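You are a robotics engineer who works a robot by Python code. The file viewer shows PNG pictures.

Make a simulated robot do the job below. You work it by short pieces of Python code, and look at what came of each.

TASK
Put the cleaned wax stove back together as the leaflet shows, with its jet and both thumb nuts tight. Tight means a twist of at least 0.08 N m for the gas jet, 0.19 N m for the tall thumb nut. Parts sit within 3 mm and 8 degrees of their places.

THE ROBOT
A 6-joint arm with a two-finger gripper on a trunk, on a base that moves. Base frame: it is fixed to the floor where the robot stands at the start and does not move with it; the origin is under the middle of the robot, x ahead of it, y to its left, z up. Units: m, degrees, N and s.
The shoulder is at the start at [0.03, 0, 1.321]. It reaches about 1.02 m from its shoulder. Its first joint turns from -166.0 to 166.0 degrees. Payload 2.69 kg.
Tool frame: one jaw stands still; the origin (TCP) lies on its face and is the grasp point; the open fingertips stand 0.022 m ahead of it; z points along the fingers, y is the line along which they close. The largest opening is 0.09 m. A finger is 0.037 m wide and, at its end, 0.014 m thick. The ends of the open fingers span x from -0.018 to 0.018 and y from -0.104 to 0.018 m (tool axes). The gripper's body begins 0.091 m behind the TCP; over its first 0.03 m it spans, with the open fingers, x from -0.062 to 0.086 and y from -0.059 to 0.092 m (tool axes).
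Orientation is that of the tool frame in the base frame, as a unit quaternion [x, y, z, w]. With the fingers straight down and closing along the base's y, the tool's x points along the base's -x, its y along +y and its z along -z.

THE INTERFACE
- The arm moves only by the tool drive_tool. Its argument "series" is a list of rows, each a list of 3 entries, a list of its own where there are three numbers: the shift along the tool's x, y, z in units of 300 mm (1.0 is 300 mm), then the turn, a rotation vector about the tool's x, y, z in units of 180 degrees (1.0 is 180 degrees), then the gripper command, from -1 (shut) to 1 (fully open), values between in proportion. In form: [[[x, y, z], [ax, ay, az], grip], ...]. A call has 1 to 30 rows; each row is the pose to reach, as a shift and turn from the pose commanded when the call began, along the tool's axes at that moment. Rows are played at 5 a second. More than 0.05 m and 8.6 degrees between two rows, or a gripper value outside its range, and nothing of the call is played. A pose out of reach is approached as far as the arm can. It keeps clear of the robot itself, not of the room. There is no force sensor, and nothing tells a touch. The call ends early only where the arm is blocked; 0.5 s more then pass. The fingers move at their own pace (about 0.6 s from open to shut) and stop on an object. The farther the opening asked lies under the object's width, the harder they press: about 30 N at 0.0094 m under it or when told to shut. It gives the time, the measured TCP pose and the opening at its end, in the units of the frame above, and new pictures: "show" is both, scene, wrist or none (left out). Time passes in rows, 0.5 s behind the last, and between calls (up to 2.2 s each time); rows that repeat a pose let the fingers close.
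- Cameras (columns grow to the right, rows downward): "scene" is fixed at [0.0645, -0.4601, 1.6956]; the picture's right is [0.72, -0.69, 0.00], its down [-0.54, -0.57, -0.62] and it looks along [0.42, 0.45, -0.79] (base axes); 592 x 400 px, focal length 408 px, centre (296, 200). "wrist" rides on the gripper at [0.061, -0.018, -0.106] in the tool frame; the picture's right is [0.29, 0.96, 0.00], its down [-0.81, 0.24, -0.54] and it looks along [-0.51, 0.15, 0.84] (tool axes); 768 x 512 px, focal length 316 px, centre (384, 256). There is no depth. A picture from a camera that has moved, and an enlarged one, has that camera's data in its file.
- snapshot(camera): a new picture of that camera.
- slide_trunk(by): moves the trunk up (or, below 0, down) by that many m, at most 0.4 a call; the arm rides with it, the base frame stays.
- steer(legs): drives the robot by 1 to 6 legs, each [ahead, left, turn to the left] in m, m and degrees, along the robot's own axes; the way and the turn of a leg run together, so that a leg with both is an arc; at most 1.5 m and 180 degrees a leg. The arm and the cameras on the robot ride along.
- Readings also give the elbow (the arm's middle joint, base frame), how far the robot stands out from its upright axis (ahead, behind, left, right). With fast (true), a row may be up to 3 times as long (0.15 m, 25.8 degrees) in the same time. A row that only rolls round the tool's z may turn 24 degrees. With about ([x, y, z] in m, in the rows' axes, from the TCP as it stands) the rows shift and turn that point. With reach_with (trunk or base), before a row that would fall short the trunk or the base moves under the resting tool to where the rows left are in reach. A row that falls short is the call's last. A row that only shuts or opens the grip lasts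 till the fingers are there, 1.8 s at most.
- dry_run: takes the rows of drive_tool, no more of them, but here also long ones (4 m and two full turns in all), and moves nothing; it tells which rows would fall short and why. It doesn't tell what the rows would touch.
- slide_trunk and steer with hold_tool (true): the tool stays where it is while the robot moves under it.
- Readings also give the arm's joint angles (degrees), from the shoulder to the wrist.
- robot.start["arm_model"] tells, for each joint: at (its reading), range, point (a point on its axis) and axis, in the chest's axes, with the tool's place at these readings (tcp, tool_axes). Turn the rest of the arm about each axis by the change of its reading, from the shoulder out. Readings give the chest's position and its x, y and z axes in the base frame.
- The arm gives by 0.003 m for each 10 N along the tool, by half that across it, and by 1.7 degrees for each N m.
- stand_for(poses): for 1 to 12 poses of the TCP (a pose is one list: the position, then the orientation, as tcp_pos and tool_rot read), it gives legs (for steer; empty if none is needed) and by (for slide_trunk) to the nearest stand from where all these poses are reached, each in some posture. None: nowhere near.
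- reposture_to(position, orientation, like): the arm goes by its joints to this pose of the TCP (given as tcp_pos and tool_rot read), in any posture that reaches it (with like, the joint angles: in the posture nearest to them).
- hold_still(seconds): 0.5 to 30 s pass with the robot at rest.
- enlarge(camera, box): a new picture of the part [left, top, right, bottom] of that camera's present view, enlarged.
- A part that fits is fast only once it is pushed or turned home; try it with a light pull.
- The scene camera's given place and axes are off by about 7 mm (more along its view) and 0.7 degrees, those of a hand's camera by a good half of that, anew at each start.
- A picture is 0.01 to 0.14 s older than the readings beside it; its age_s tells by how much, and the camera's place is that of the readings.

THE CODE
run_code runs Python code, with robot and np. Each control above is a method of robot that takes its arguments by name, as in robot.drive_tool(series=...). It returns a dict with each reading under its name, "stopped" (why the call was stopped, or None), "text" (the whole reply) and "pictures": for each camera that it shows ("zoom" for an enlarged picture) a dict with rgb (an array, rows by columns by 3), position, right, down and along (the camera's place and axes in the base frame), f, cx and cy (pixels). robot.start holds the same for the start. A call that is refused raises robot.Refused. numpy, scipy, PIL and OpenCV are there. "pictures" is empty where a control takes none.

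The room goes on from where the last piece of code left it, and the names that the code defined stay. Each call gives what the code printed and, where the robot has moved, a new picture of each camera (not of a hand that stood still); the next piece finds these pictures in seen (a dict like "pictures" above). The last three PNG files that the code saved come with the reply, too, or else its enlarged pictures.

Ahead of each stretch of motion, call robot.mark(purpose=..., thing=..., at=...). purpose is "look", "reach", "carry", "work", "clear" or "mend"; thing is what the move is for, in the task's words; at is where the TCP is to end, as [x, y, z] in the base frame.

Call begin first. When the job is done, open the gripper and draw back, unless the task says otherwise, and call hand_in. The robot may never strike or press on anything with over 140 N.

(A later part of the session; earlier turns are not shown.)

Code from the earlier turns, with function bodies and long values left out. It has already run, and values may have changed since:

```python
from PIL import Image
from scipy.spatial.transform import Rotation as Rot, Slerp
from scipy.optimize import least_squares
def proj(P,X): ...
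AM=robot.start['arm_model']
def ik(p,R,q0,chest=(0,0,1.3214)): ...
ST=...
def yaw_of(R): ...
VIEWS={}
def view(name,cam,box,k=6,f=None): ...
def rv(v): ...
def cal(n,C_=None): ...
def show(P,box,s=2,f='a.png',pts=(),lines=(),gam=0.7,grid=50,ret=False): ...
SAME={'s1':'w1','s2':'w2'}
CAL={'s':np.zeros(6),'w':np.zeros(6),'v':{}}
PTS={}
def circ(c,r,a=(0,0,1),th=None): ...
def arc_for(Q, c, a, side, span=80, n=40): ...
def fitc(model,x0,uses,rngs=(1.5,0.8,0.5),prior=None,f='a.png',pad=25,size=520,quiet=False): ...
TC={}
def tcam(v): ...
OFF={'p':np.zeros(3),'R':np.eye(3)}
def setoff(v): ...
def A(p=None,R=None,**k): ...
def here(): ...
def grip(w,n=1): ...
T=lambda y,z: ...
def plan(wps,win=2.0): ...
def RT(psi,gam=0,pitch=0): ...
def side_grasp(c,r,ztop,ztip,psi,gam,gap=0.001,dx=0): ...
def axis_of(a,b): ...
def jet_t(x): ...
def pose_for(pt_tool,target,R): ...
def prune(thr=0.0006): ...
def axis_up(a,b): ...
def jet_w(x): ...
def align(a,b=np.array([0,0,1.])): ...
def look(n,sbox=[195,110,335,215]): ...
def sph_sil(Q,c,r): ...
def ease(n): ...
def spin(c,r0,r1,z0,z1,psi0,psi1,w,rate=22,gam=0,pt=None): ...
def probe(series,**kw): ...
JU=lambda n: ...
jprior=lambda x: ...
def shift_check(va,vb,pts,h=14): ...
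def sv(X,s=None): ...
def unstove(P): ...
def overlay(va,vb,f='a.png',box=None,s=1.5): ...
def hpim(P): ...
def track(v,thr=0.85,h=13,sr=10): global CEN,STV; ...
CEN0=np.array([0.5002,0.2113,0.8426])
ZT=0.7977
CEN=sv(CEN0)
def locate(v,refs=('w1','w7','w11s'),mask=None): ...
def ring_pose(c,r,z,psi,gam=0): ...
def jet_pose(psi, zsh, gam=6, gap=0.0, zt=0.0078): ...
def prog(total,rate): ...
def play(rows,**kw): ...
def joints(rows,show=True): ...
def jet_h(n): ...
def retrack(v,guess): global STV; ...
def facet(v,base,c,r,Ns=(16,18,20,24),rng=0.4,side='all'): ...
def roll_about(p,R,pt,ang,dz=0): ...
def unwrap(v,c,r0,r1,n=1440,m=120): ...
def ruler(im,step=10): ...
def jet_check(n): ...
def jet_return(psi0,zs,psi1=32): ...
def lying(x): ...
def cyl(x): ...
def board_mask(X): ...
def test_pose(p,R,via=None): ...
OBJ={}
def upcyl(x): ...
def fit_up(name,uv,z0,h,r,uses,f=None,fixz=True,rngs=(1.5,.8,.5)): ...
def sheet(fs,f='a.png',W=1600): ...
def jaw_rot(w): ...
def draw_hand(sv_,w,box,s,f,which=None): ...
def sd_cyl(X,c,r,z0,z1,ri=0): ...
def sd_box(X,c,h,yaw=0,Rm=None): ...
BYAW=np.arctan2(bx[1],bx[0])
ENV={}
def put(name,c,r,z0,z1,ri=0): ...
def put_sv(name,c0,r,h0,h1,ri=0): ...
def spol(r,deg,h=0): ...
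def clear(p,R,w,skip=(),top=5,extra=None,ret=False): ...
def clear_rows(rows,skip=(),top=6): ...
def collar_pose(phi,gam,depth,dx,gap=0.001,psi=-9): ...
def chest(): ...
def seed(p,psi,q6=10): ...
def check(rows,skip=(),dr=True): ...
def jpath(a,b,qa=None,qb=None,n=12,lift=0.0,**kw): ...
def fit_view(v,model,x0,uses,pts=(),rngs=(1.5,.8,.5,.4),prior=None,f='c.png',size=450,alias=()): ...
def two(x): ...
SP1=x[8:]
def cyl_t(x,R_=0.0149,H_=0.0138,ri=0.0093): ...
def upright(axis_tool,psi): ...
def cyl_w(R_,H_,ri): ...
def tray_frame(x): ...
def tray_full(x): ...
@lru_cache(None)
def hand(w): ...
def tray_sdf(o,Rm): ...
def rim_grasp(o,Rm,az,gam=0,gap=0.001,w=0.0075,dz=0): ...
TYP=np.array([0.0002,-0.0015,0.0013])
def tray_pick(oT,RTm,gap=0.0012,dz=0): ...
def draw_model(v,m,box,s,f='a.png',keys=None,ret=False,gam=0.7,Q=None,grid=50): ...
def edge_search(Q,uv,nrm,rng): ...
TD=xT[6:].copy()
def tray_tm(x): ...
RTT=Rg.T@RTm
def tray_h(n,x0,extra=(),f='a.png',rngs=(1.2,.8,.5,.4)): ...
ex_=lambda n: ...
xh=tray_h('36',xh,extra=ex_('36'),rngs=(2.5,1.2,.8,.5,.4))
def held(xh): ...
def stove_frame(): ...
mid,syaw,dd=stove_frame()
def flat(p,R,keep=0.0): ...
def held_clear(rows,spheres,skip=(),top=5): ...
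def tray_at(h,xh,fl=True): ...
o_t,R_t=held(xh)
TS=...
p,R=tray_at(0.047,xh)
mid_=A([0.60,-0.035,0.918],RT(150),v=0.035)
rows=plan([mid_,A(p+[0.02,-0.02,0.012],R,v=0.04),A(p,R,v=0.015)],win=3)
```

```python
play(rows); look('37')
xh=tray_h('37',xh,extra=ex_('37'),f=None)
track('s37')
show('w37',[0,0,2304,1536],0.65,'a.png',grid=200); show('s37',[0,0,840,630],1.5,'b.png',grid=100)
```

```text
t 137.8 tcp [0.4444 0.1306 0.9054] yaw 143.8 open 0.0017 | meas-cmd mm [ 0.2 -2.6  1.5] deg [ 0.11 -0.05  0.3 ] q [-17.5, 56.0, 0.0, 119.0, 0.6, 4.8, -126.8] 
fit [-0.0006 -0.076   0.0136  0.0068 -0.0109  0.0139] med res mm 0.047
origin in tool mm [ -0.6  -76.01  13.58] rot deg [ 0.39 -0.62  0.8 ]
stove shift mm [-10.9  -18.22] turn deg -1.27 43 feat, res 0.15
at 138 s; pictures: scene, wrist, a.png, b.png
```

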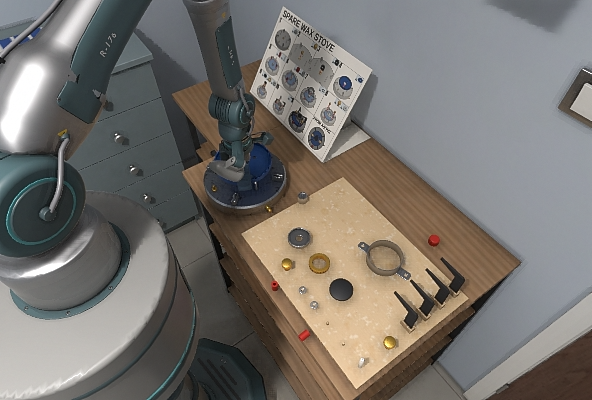

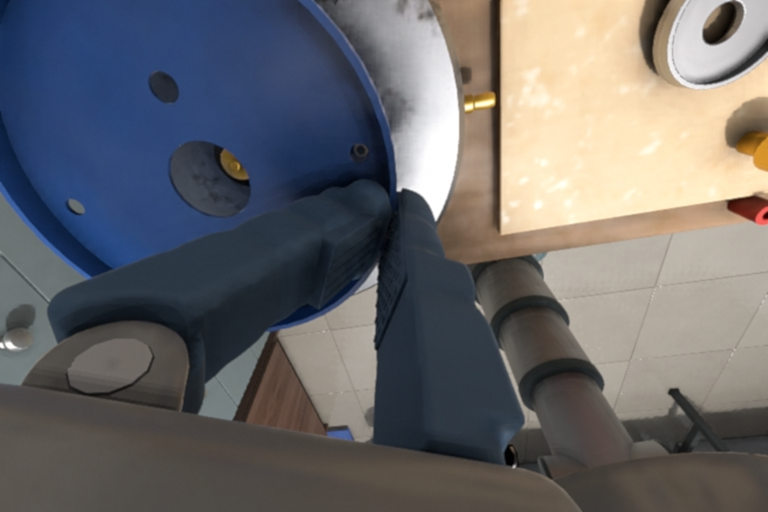

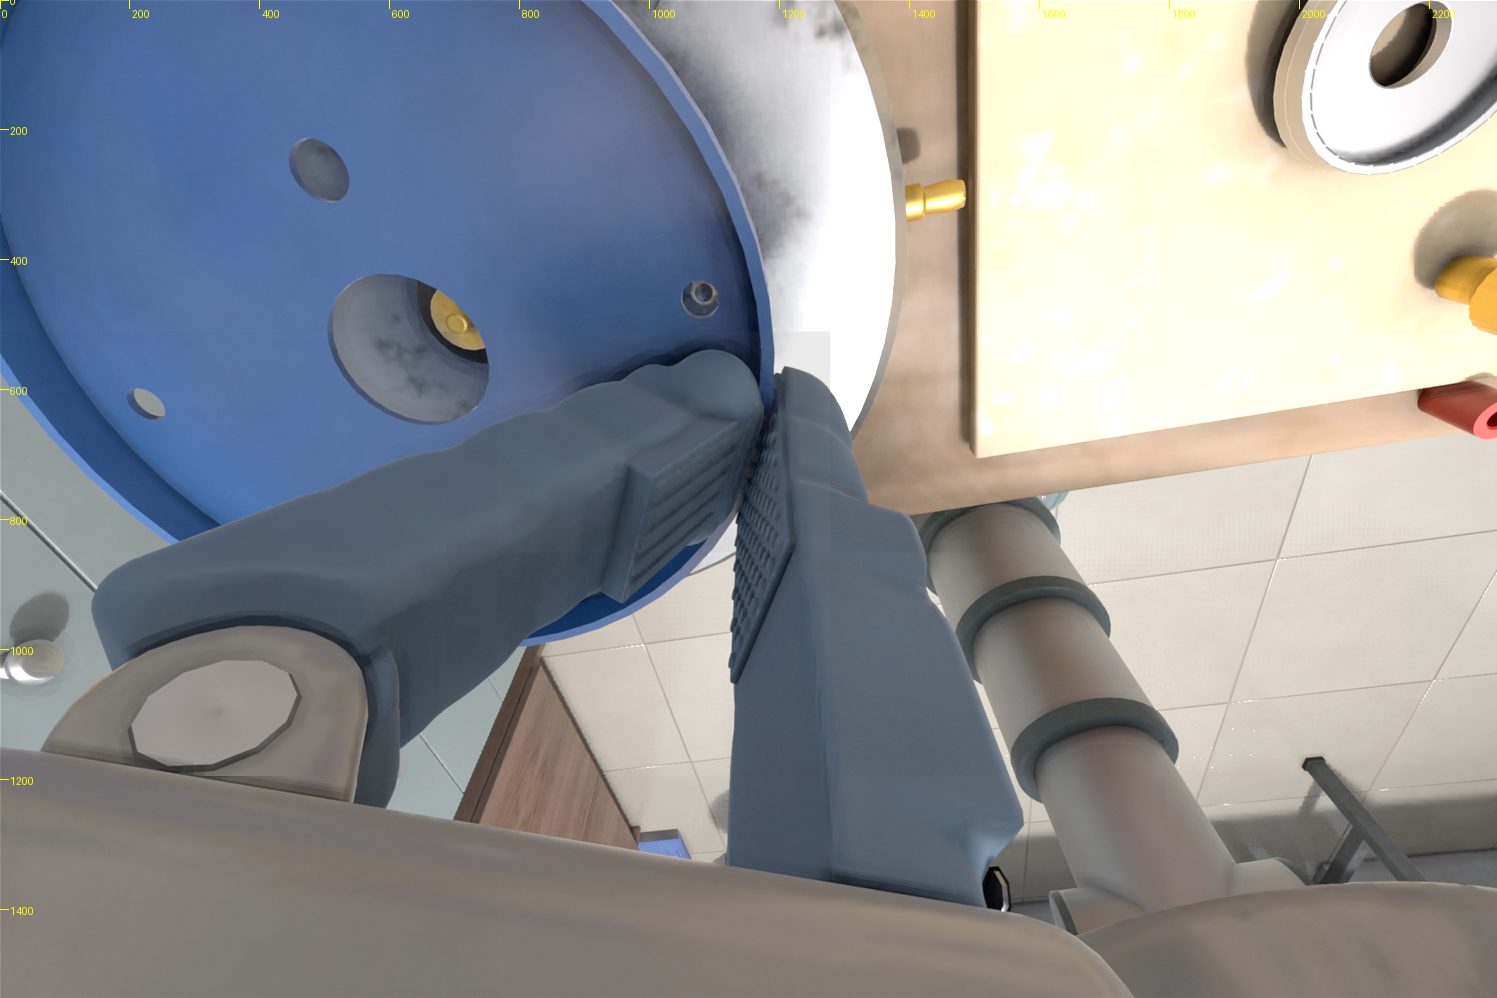

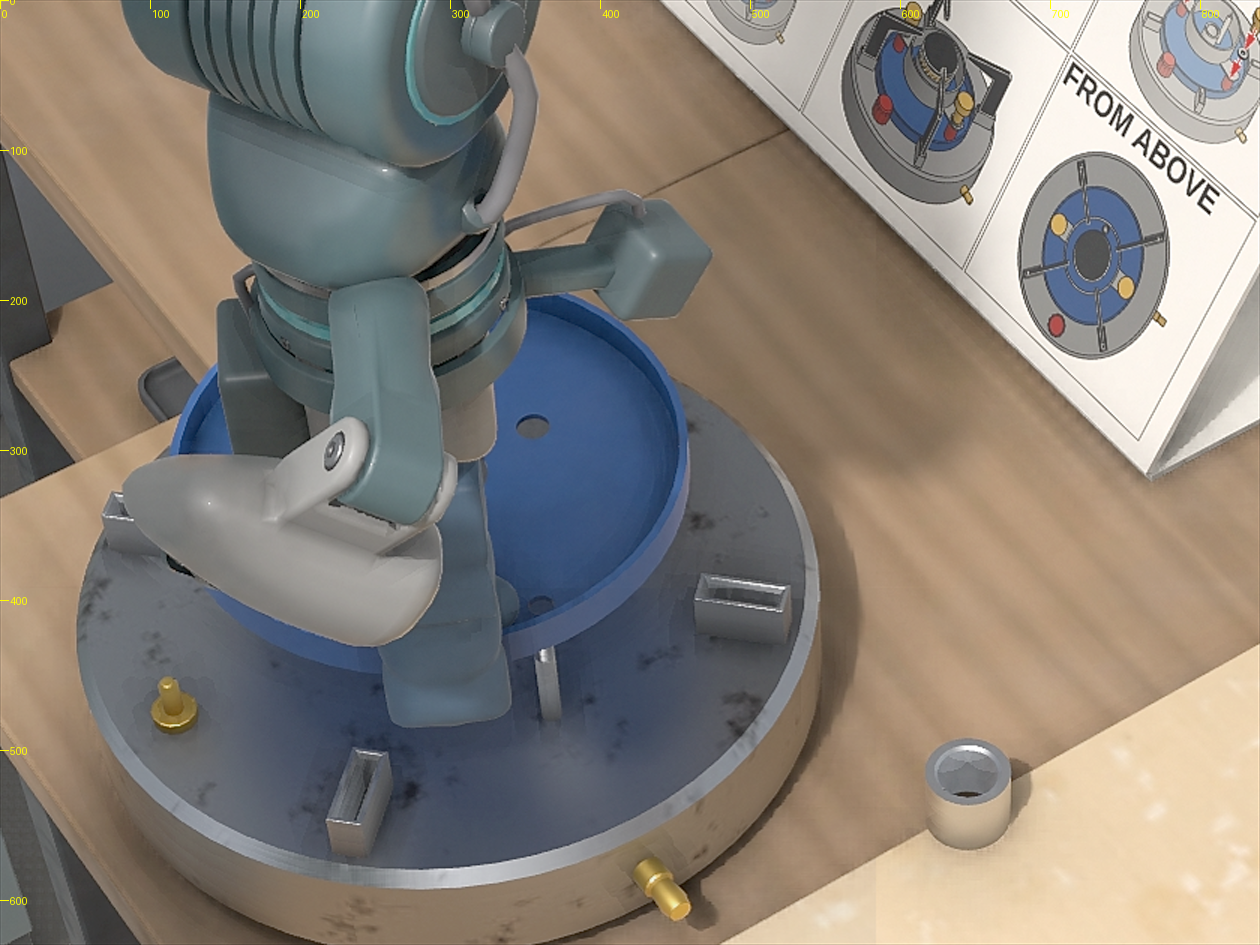

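```python
print([k for k in PTS if not k.startswith(('leaf','top_'))])
CAL['v']['w37']=np.zeros(6)
view('z37','wrist',[335,125,385,175],6); view('z37b','wrist',[205,140,255,190],6)
Q=cal('w37'); jt=CEN+[0,0,0.0265]
for nm in ['z37','z37b']: CAL['v'][nm]=np.zeros(6)
a=show('z37',[60,60,240,240],4,pts=[proj(cal('z37'),sv(PTS['studR']))],ret=True,grid=20,gam=0.6)
b=show('z37b',[60,60,240,240],4,pts=[proj(cal('z37b'),jt)],ret=True,grid=20,gam=0.6)
out=Image.new('RGB',(1440,720)); out.paste(a,(0,0)); out.paste(b,(720,0)); out.save('a.png')
draw_model('s37',tray_tm(xh),[100,180,480,500],3,'b.png',Q=tcam('s37'))
```

```text
['jet', 'c', 'pin', 'studL', 'studR', 'valve', 'sFR1', 'sFR2', 'sFR3', 'sFR4']
at 138 s; pictures: a.png, b.png
```

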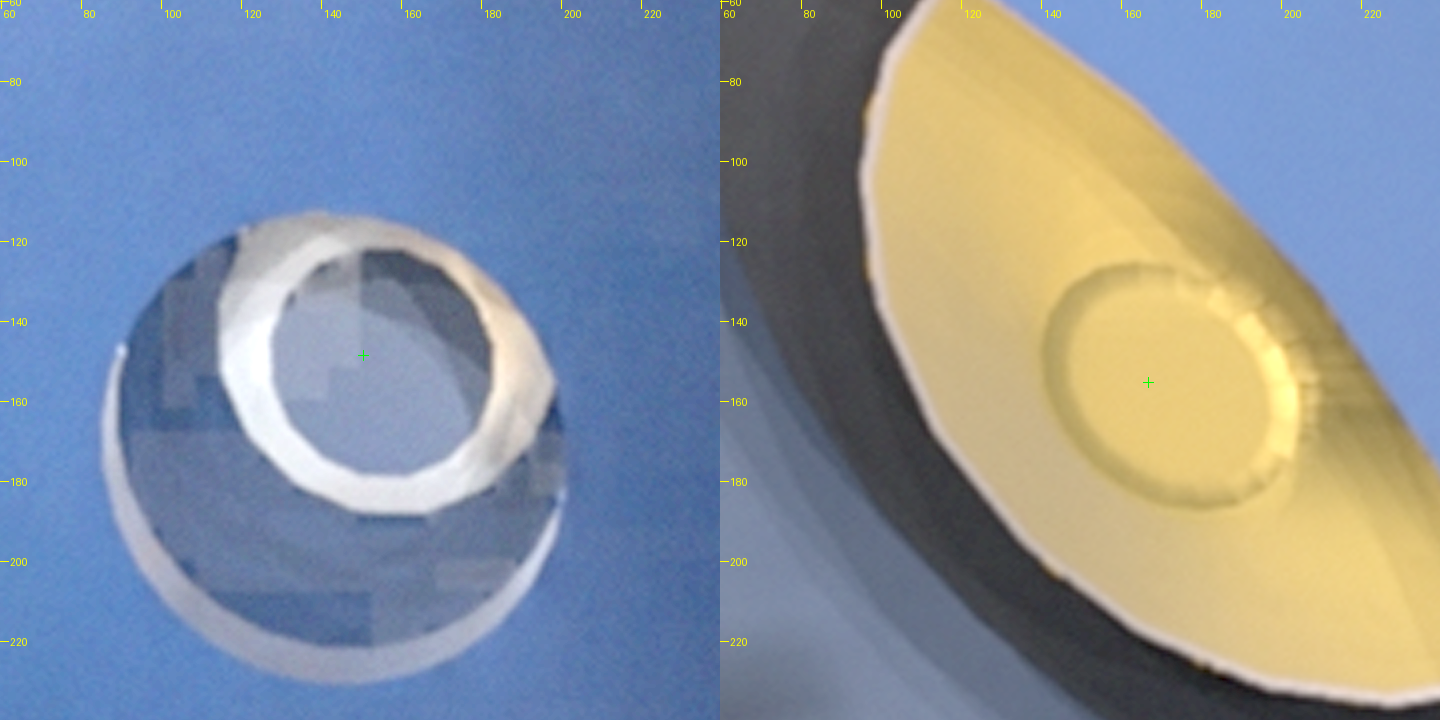

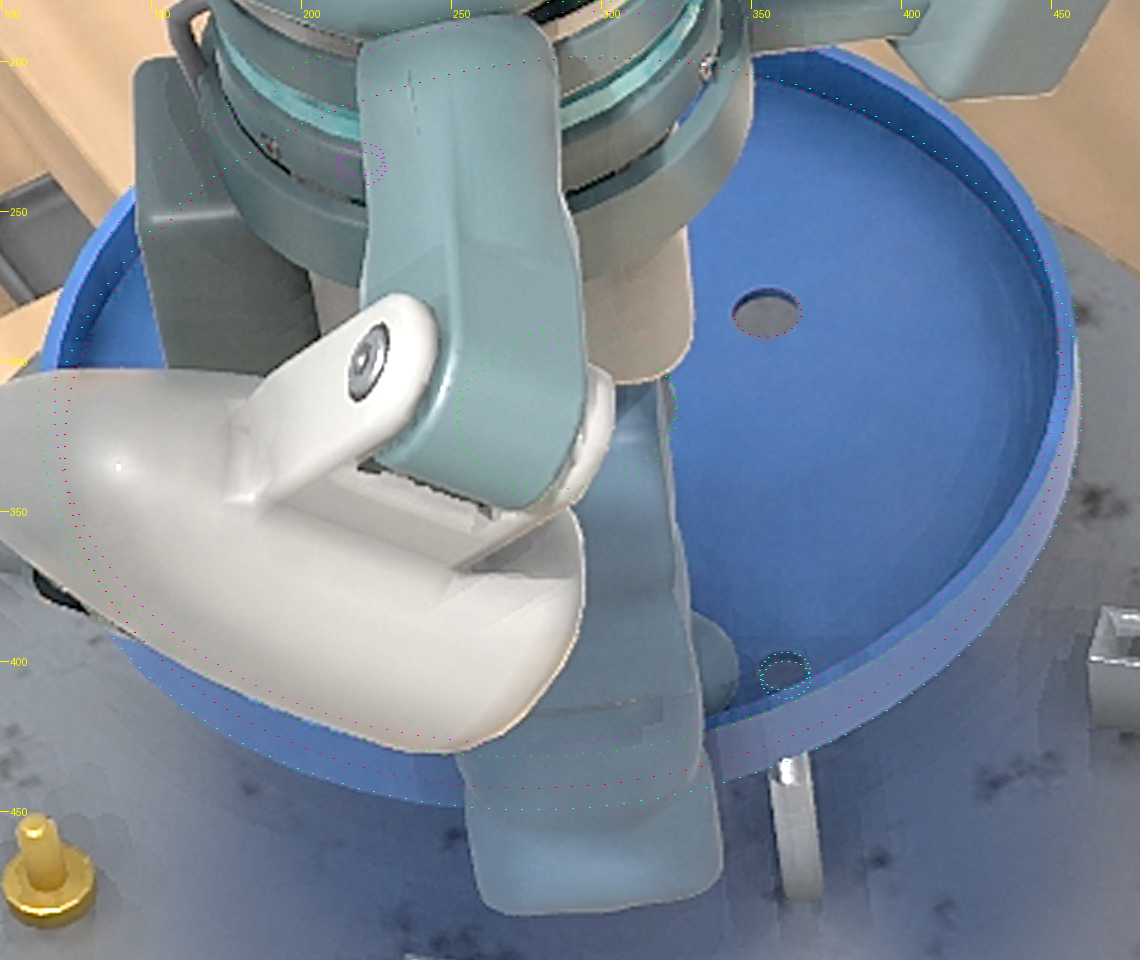

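```python
def curve_(m,Q,th):
    if m[0] is None:
        _,c0,c1,r=m; c0=np.array(c0);c1=np.array(c1); a=(c1-c0)/np.linalg.norm(c1-c0); d=Q['position']-c0; d=d-a*(d@a); D=np.linalg.norm(d); d/=D; s=np.cross(a,d)
        t=np.abs(th)-1; off=r*(r/D*d[None]+np.sign(th)[:,None]*np.sqrt(1-(r/D)**2)*s[None]); return proj(Q,c0+t[:,None]*(c1-c0)+off)
    return proj(Q,circ(m[0],m[1],m[2],th))
def handfit(n,held_m=None,held_uses=(),world_m=None,world_uses=(),pts=(),rngs=(1.2,.8,.5),f='c.png',size=500,alias=(),ps=0.0006,pr=0.0012,zero=True):
    """pose error of wrist view n from: held part's edges in the scene view, world edges/points in wrist views"""
    v='w'+n; dv=np.zeros(6) if zero or v not in CAL['v'] else CAL['v'][v].copy()
    al=set(alias)|{v}|{u[0] for u in world_uses if VIEWS[u[0]]['cam']=='wrist'}|{p_[0] for p_ in pts}
    def cam(vv,dv,heldp):
        for a in al: CAL['v'][a]=dv
        if heldp: SAME[vv]=v; return tcam(vv)
        return cal(vv)
    U=[(vv,held_m[nm],side,True) for vv,nm,side in held_uses]+[(vv,world_m[nm],side,False) for vv,nm,side in world_uses]
    for rg in rngs:
        data=[]
        for vv,mm,side,hp in U:
            Q=cam(vv,dv,hp)
            if mm[0] is None: t=1+np.linspace(0.02,0.98,20); th={'L':-t,'R':t}.get(side,np.r_[t,-t]); c_=np.array(mm[1])
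            else: th=arc_for(Q,mm[0],mm[2],side); c_=np.array(mm[0])
            uv=curve_(mm,Q,th); tg=curve_(mm,Q,th+1e-3)-uv; tg/=np.linalg.norm(tg,axis=1)[:,None]; nr=np.stack([tg[:,1],-tg[:,0]],1)
            sc=Q['f']/((c_-Q['position'])@Q['along'])/1000
            e,g=edge_search(Q,uv,nr,max(rg*sc,1.5)); data.append((vv,mm,hp,th,e,nr,np.clip(g/np.percentile(g,60),0,1),sc))
        def res(y):
            cc={}
            def C2(vv,hp):
                if (vv,hp) not in cc: cc[vv,hp]=cam(vv,y,hp)
                return cc[vv,hp]
            r=[((curve_(mm,C2(vv,hp),th)-e)*nr).sum(1)*w/sc/(0.6 if hp else 0.3) for vv,mm,hp,th,e,nr,w,sc in data]
            for vv,X,uv in pts:
                Q=C2(vv,False); r.append((proj(Q,X)-uv)*((X-Q['position'])@Q['along'])/Q['f']/0.0001)
            r.append(y/np.r_[[ps]*3,[pr]*3]); return np.concatenate(r)
        s=least_squares(res,dv,loss='cauchy',f_scale=max(1.,rg*2),x_scale=0.001); dv=s.x
    for a in al: CAL['v'][a]=dv
    print('dv',(dv[:3]*1000).round(2),np.degrees(dv[3:]).round(2),'res',np.median(np.abs(s.fun)).round(2),'pts',[(np.round((proj(cal(vv),X)-uv)*((X-cal(vv)['position'])@cal(vv)['along'])/cal(vv)['f']*1000,2)) for vv,X,uv in pts])
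    if f and data:
        ims=[]
        for vv in dict.fromkeys(d[0] for d in data):
            ls=[curve_(mm,cam(vv,dv,hp),th) for v2,mm,hp,th,e,nr,w,sc in data if v2==vv]; A_=np.vstack(ls); c_=(A_.min(0)+A_.max(0))/2; h=(A_.max(0)-A_.min(0)).max()/2*1.2+10
            ims.append(show(vv,[c_[0]-h,c_[1]-h,c_[0]+h,c_[1]+h],size/(2*h),lines=ls,grid=0,ret=True,gam=0.6))
        out=Image.new('RGB',(size*len(ims),size)); [out.paste(im,(i*size,0)) for i,im in enumerate(ims)]; out.save(f)
    setoff(v)
Q=tcam('s37'); m_=tray_tm(xh)
for a in range(-180,180,30): print(a,proj(Q,circ(*m_['top'],arc_for(Q,m_['top'][0],m_['top'][2],(a,a+1),n=1))).round(0),end='; ')
print()
handfit('37',m_,[('s37','top',(90,135)),('s37','topi',(25,140)),('s37','bot',(25,70)),('s37','bot',(-60,-20)),('s37','top',(-125,-105)),('s37','hp','all')],pts=[('z37',sv(PTS['studR']),(155,150)),('z37b',jt,(172,156))],size=900)
def tray_err(v):
    p,R=cal(v)['tool']; m_=tray_tm(xh)
    for a,b in [('hRb','studR'),('hLb','studL')]: print(b,((p+R@m_[a][0]-sv(PTS[b]))*1000).round(2))
tray_err('w37')
```

```text
-180 [[270. 182.]]; -150 [[189. 207.]]; -120 [[131. 258.]]; -90 [[112. 322.]]; -60 [[141. 383.]]; -30 [[212. 423.]]; 0 [[304. 430.]]; 30 [[391. 400.]]; 60 [[446. 345.]]; 90 [[457. 279.]]; 120 [[423. 222.]]; 150 [[355. 187.]]; 
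dv [ 0.03  0.48 -0.54] [-0.01 -0.13  0.02] res 0.05 pts [array([ 0.14, -0.08]), array([-0.13, -0.  ])]
OFF [ 1.01 -1.81  1.49] [ 0.08 -0.17  0.34]
studR [ 0.91 -0.02  7.04]
studL [0.15 0.02 8.54]
at 138 s; pictures: c.png
```

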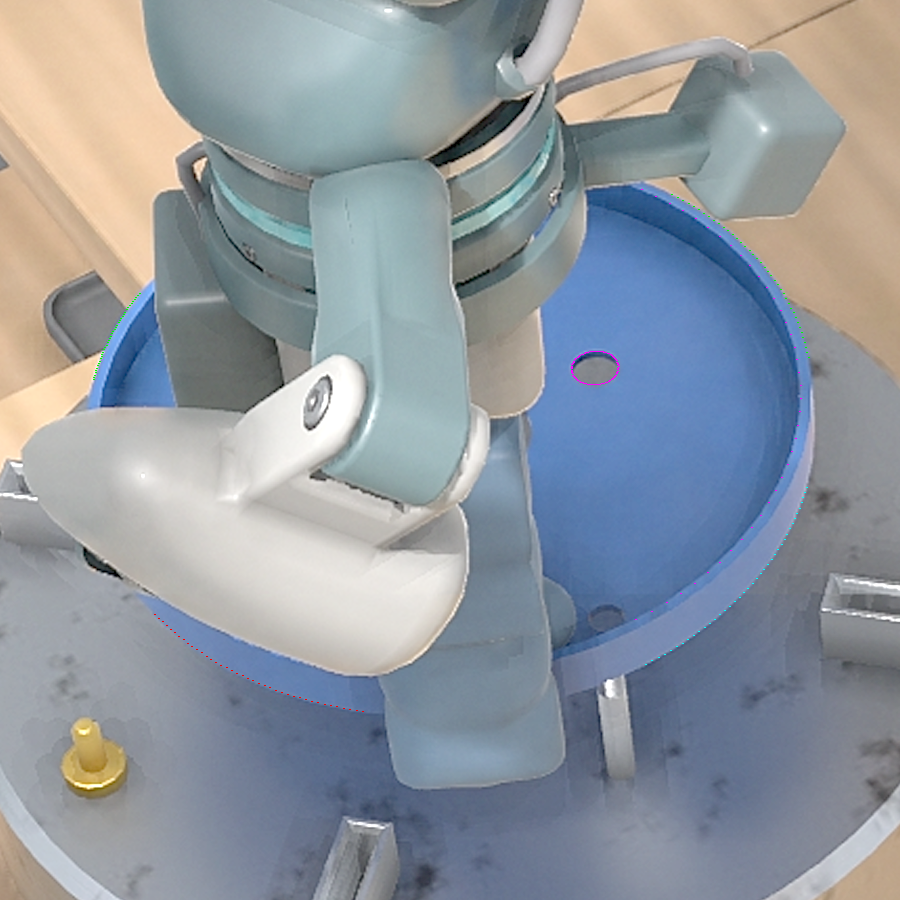

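```python
p1,R1=tray_at(0.043,xh); p2,R2=tray_at(0.033,xh)
rows=plan([A(p1,R1,n=1.5),A(p2,R2,v=0.004)]); joints(rows); play(rows)
look('38'); xh2=tray_h('38',xh,extra=ex_('38'),f=None); track('s38')
a=show('w38',[100,330,1300,730],1.2,ret=True,grid=100); b=show('s38',[100,180,560,540],2,ret=True,grid=0)
out=Image.new('RGB',(1440,1200)); out.paste(a,(0,0)); out.paste(b,(0,480)); out.save('a.png')
```

```text
7 rows; q min [ -18.   56.    0.  118.   -1.    4. -124.] max [ -18.   58.    0.  119.   -1.    5. -124.] end [ -18.   58.    0.  118.   -1.    4. -124.] max step [0. 0. 0. 0. 0. 0. 0.] err 0.0
t 139.5 tcp [0.4424 0.1295 0.8905] yaw 143.3 open 0.0017 | meas-cmd mm [-0.9 -4.   0.9] deg [ 0.19 -0.07  0.14] q [-17.5, 58.2, 0.0, 118.2, 2.0, 3.4, -127.9] 
fit [-0.0007 -0.076   0.0134  0.0084 -0.0091  0.0153] med res mm 0.049
origin in tool mm [ -0.66 -75.95  13.41] rot deg [ 0.48 -0.52  0.88]
stove shift mm [-10.88 -18.19] turn deg -1.26 30 feat, res 0.11
at 140 s; pictures: scene, wrist, a.png
```

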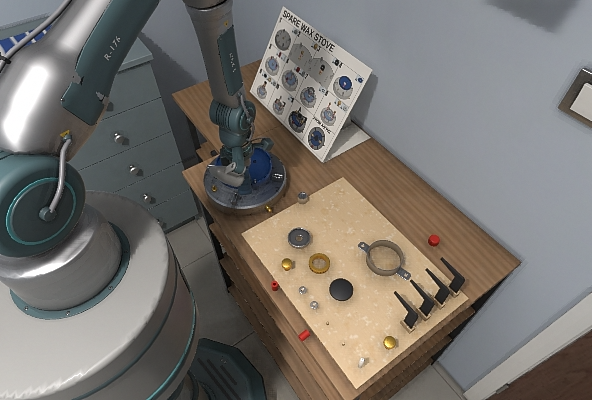

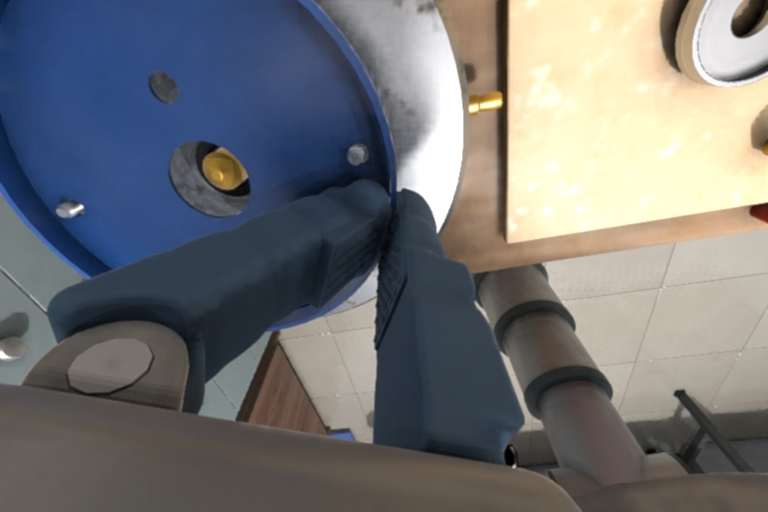

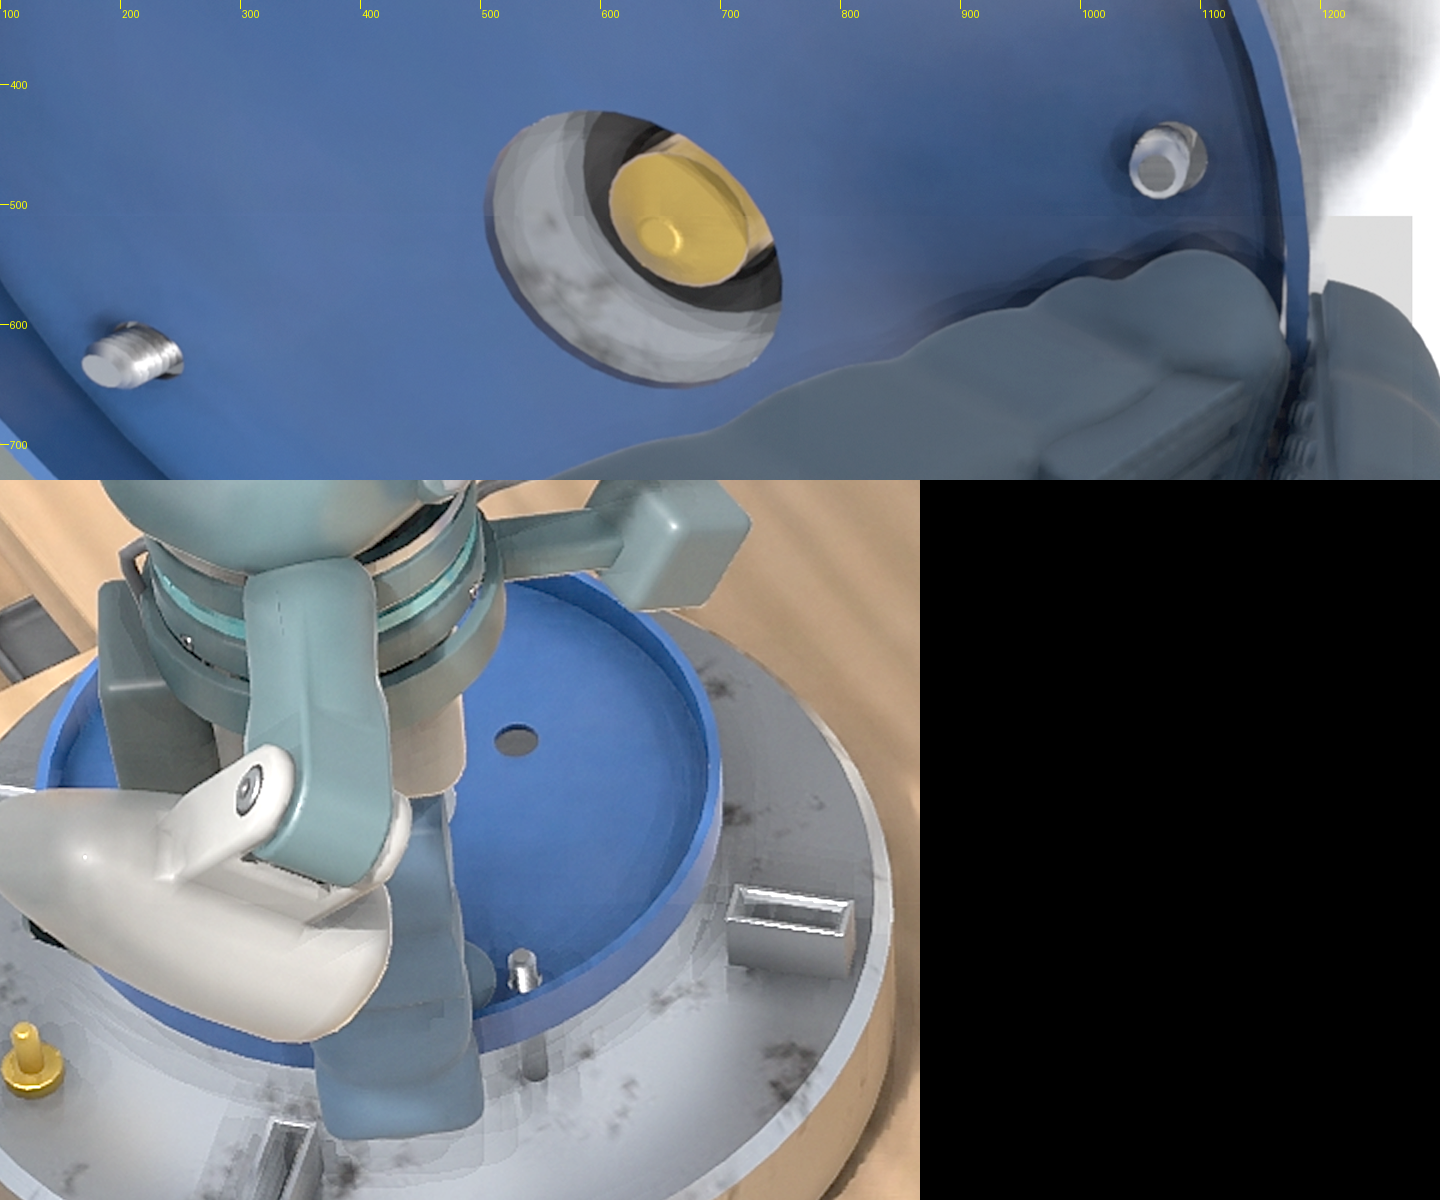

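```python
CAL['v']['w38']=np.zeros(6); xh=xh2; m_=tray_tm(xh)
px=lambda x,y:(100+x/1.2,330+y/1.2)
handfit('38',m_,[('s38','top',(90,125)),('s38','topi',(25,125)),('s38','bot',(25,70)),('s38','bot',(-60,-20)),('s38','hp','all')],pts=[('w38',sv(PTS['studR']),px(1156,174)),('w38',sv(PTS['studL']),px(99,370)),('w38',jt,px(660,237))],f=None)
tray_err('w38')
p2,R2=tray_at(0.0078,xh); clear(p2,R2,0.002); clear(p2,R2,0.0065)
rows=plan([A(*tray_at(0.026,xh),v=0.005),A(p2,R2,v=0.007)]); check(rows,dr=False)
```

```text
dv [ 0.14  0.23 -0.52] [-0.03 -0.05  0.01] res 0.06 pts [array([ 0.06, -0.31]), array([ 0.61, -0.01]), array([-0.47, -0.18])]
OFF [ 0.57 -2.65  0.29] [ 0.16 -0.15  0.2 ]
studR [-0.64 -0.85 -8.35]
studL [-0.18 -1.02 -6.72]
stove/fixed 0.7  sock2/fixed 3.1  studR/tip 4.4  collar/back 27.9  jet/back 28.1
stove/fixed 0.7  sock2/fixed 3.1  studR/tip 3.3  collar/back 23.6  jet/back 24.6
6 rows; q min [ -18.   58.    0.  116.   -2.    3. -124.] max [ -18.   62.    0.  118.   -1.    4. -123.] end [ -18.   62.    0.  116.   -2.    3. -123.] max step [0. 1. 0. 1. 0. 0. 0.] err 0.0
path: stove/fixed 0.7 @5  sock2/fixed 3.1 @2  studR/tip 5.2 @2  jet/back 29.5 @5  collar/back 29.6 @5  table/fixed 45.6 @5
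at 140 s; pictures: none, as the robot has not moved
```

```python
play(rows)
look('39'); xh2=tray_h('39',xh,extra=ex_('39'),f=None); track('s39')
a=show('w39',[0,150,1400,850],1.0,ret=True,grid=100); b=show('s39',[60,220,560,600],2,ret=True,grid=0)
out=Image.new('RGB',(1400,1460)); out.paste(a,(0,0)); out.paste(b,(0,700)); out.save('a.png')
```

```text
t 140.9 tcp [0.4444 0.132  0.8676] yaw 143.4 open 0.0017 | meas-cmd mm [ 0.4 -2.3  2.1] deg [0.2  0.04 0.03] q [-17.6, 61.5, 0.0, 116.0, 2.7, 2.5, -128.5] 
fit [-0.0006 -0.076   0.0134  0.0084 -0.0117  0.0123] med res mm 0.042
origin in tool mm [ -0.65 -76.03  13.35] rot deg [ 0.48 -0.67  0.7 ]
stove shift mm [-10.98 -18.14] turn deg -1.21 27 feat, res 0.22
at 141 s; pictures: scene, wrist, a.png
```

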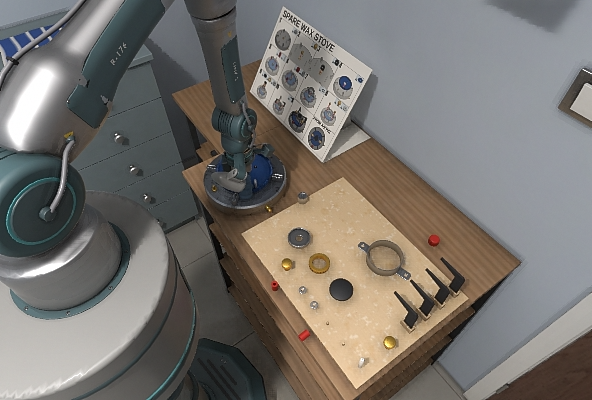

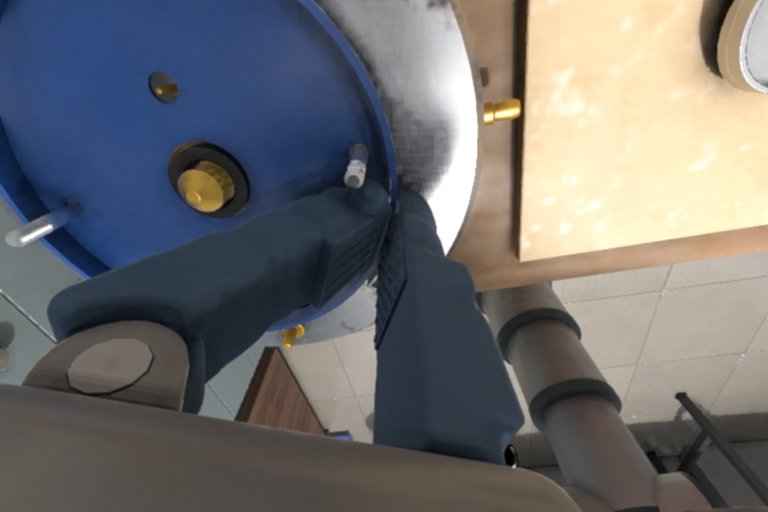

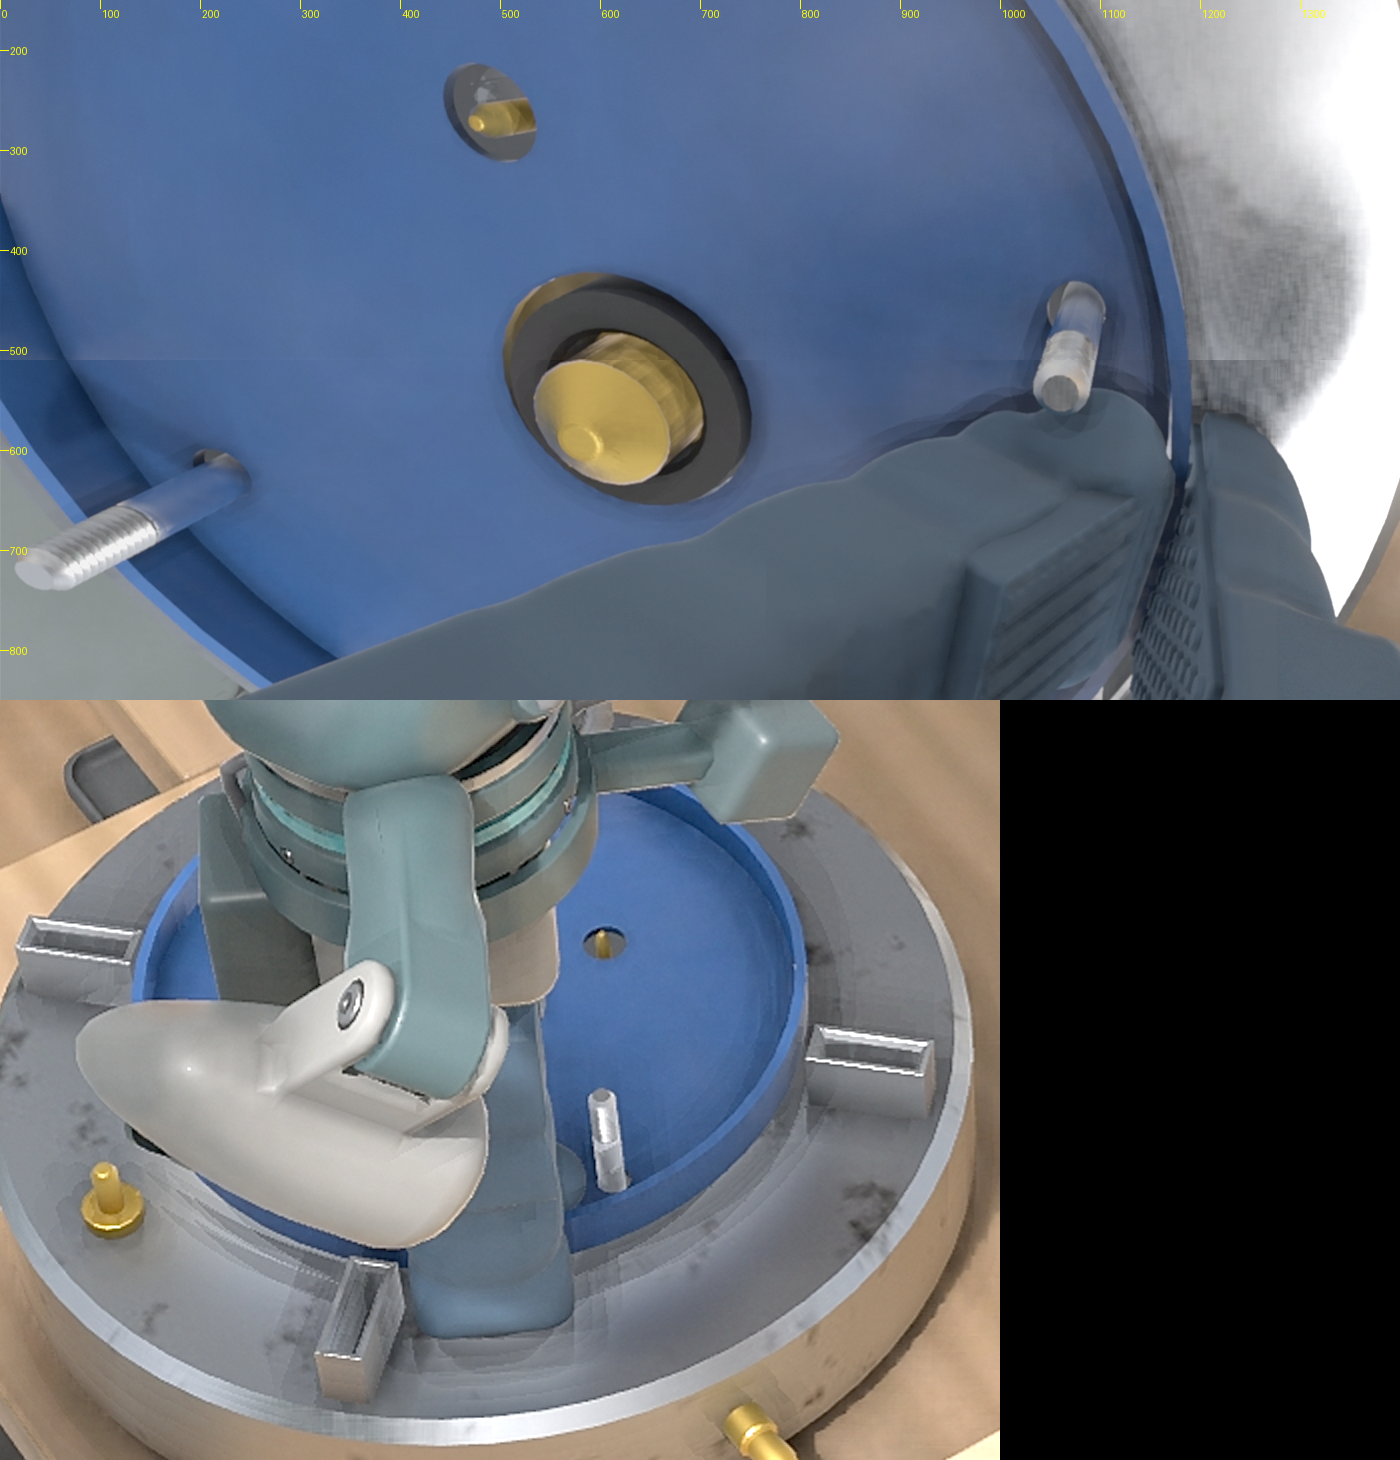

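```python
p1=ST['p']+[0,0,-0.0015]; out_=ST['R'][:,1]*0.0008
play([(p1,ST['R'],0.0),(p1,ST['R'],0.0)])
robot.mark(purpose='clear',thing='drip tray',at=[0.4435,0.131,0.866])
play([(p1,ST['R'],0.0065),(p1+out_,ST['R'],0.0065)])
look('40'); track('s40')
a=show('w40',[0,150,1400,850],1.0,ret=True,grid=100); b=show('s40',[60,220,560,600],2,ret=True,grid=0)
out=Image.new('RGB',(1400,1460)); out.paste(a,(0,0)); out.paste(b,(0,700)); out.save('a.png')
```

```text
t 141.4 tcp [0.4443 0.132  0.8673] yaw 143.4 open 0.0017 | meas-cmd mm [ 0.3 -2.3  3.3] deg [ 0.24 -0.21  0.03] q [-17.6, 61.6, 0.0, 116.0, 2.3, 2.2, -128.1] 
t 142.4 tcp [0.4442 0.1319 0.8673] yaw 143.4 open 0.0071 | meas-cmd mm [ 0.7 -1.7  3.2] deg [ 0.13 -0.17  0.03] q [-17.6, 61.6, 0.0, 115.9, 0.9, 2.4, -126.7] 
stove shift mm [-11.01 -18.18] turn deg -1.24 29 feat, res 0.19
at 142 s; pictures: scene, wrist, a.png
```

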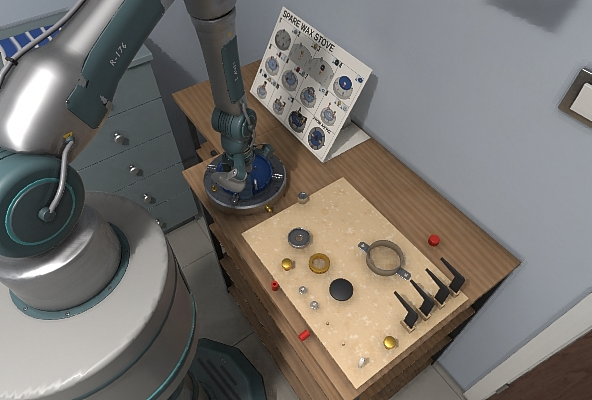

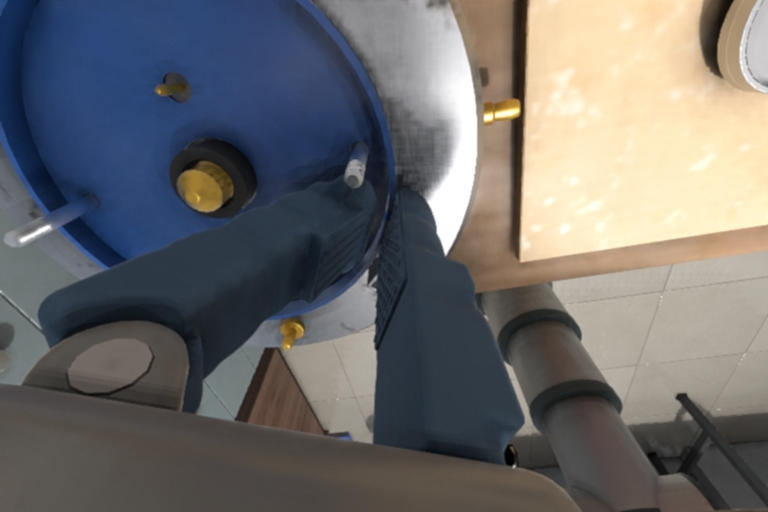

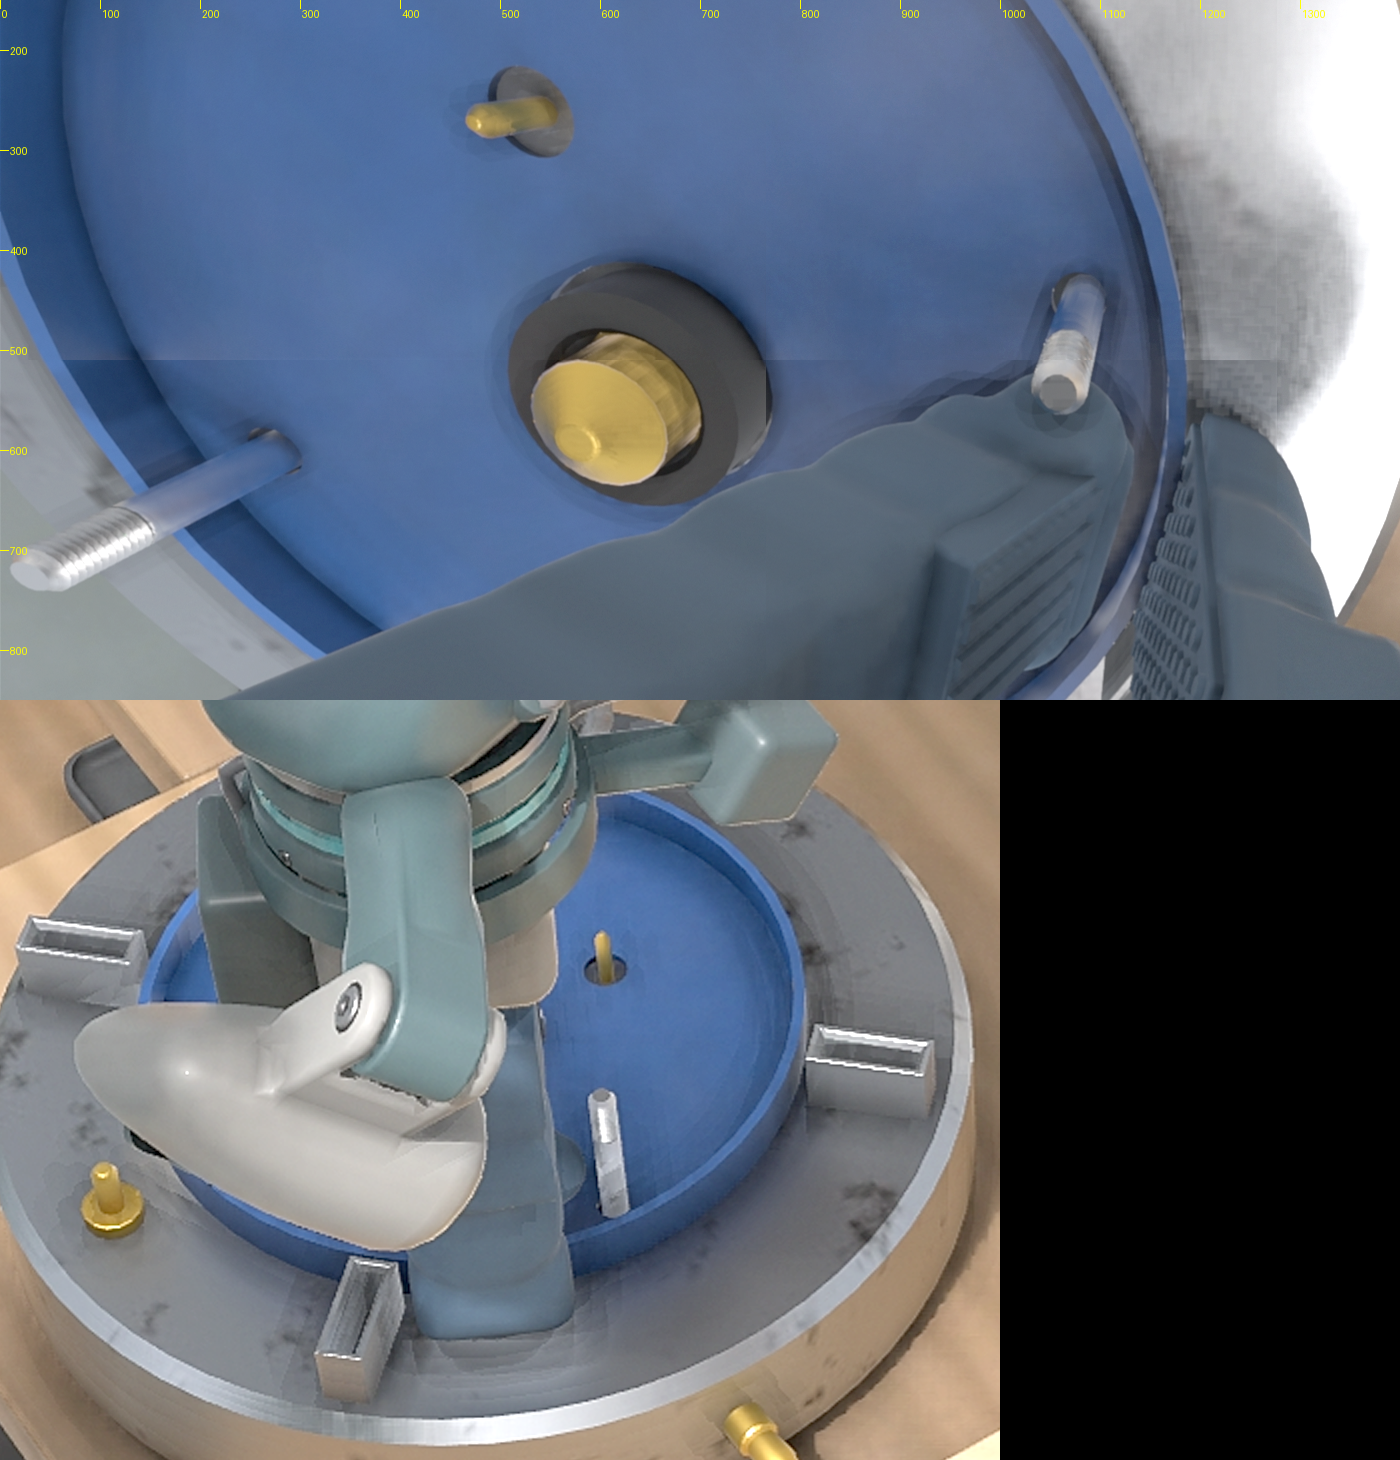

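```python
mid,syaw,_=stove_frame()
def tray_w(x): return tray_full(np.r_[x[:6],TD])
CAL['v']['w40']=np.zeros(6)
xs=fitc(tray_w,[mid[0],mid[1],0.8446,0,0,syaw],[('s40','top',(40,110)),('s40','topi',(25,110)),('s40','hp','all'),('s40','top',(-120,-100)),('w40','hp','all'),('w40','top',(-45,15)),('w40','topi',(-45,15)),('w40','top',(130,180)),('w40','topi',(130,180))],f=None)
print(xs[:3]-[mid[0],mid[1],0.8446],np.degrees(xs[3:6]-[0,0,syaw]))
put_sv('trayw',CEN0,0.0767,0,0.012,0.0743); put_sv('trayf',CEN0,0.0767,0,0.002)
print(OBJ.keys(),SP1, BYAW)
c1=np.array([0.3348,-0.1029]); 
for dx in [0.008,0.009,0.010]:
  for zt in [0.003,0.005]:
    p,R=side_grasp(c1,0.0079,0.8198,ZT+zt,np.degrees(BYAW),0,0.001,-dx); print(dx,zt,R.T@(np.r_[c1,0.8198]-p)); clear(p,R,0.024,skip=('sp1',),top=3); clear(p,R,0.015,skip=('sp1',),top=3)
print(AM['tcp'] if 'tcp' in AM else AM)
```

```text
fit [ 0.4894  0.1939  0.8448 -0.0003 -0.0009 -0.1696] med res mm 0.036
[0.0004 0.0008 0.0002] [-0.0195 -0.0523 -0.4191]
dict_keys(['sp1', 'tube', 'knob', 'bowl', 'crown', 'shield']) [ 0.3348 -0.1029  0.8198] -0.1494582396689024
0.008 0.003 [-0.008  -0.0089  0.0029]
board/tip -2.2  table/fixed 2.5  nut1/fixed 25.4
board/tip -1.3  table/fixed 2.5  nut1/fixed 25.4
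0.008 0.005 [-0.008  -0.0089  0.0049]
board/tip -1.0  table/fixed 4.5  nut1/fixed 25.4
board/tip 0.1  table/fixed 4.5  nut1/fixed 25.4
0.009 0.003 [-0.009  -0.0089  0.0029]
board/tip -1.3  table/fixed 2.5  nut1/fixed 26.4
board/tip -0.5  table/fixed 2.5  nut1/fixed 26.4
0.009 0.005 [-0.009  -0.0089  0.0049]
board/tip -0.3  table/fixed 4.5  nut1/fixed 26.4
board/tip 0.8  table/fixed 4.5  nut1/fixed 26.4
0.01 0.003 [-0.01   -0.0089  0.0029]
board/tip -0.4  table/fixed 2.5  nut1/fixed 27.4
board/tip 0.3  table/fixed 2.5  nut1/fixed 27.4
0.01 0.005 [-0.01   -0.0089  0.0049]
board/tip 0.5  table/fixed 4.5  nut1/fixed 27.4
board/tip 1.5  table/fixed 4.5  nut1/fixed 27.4
[0.1638, 0.434, -0.2141]
at 142 s; pictures: none, as the robot has not moved
```

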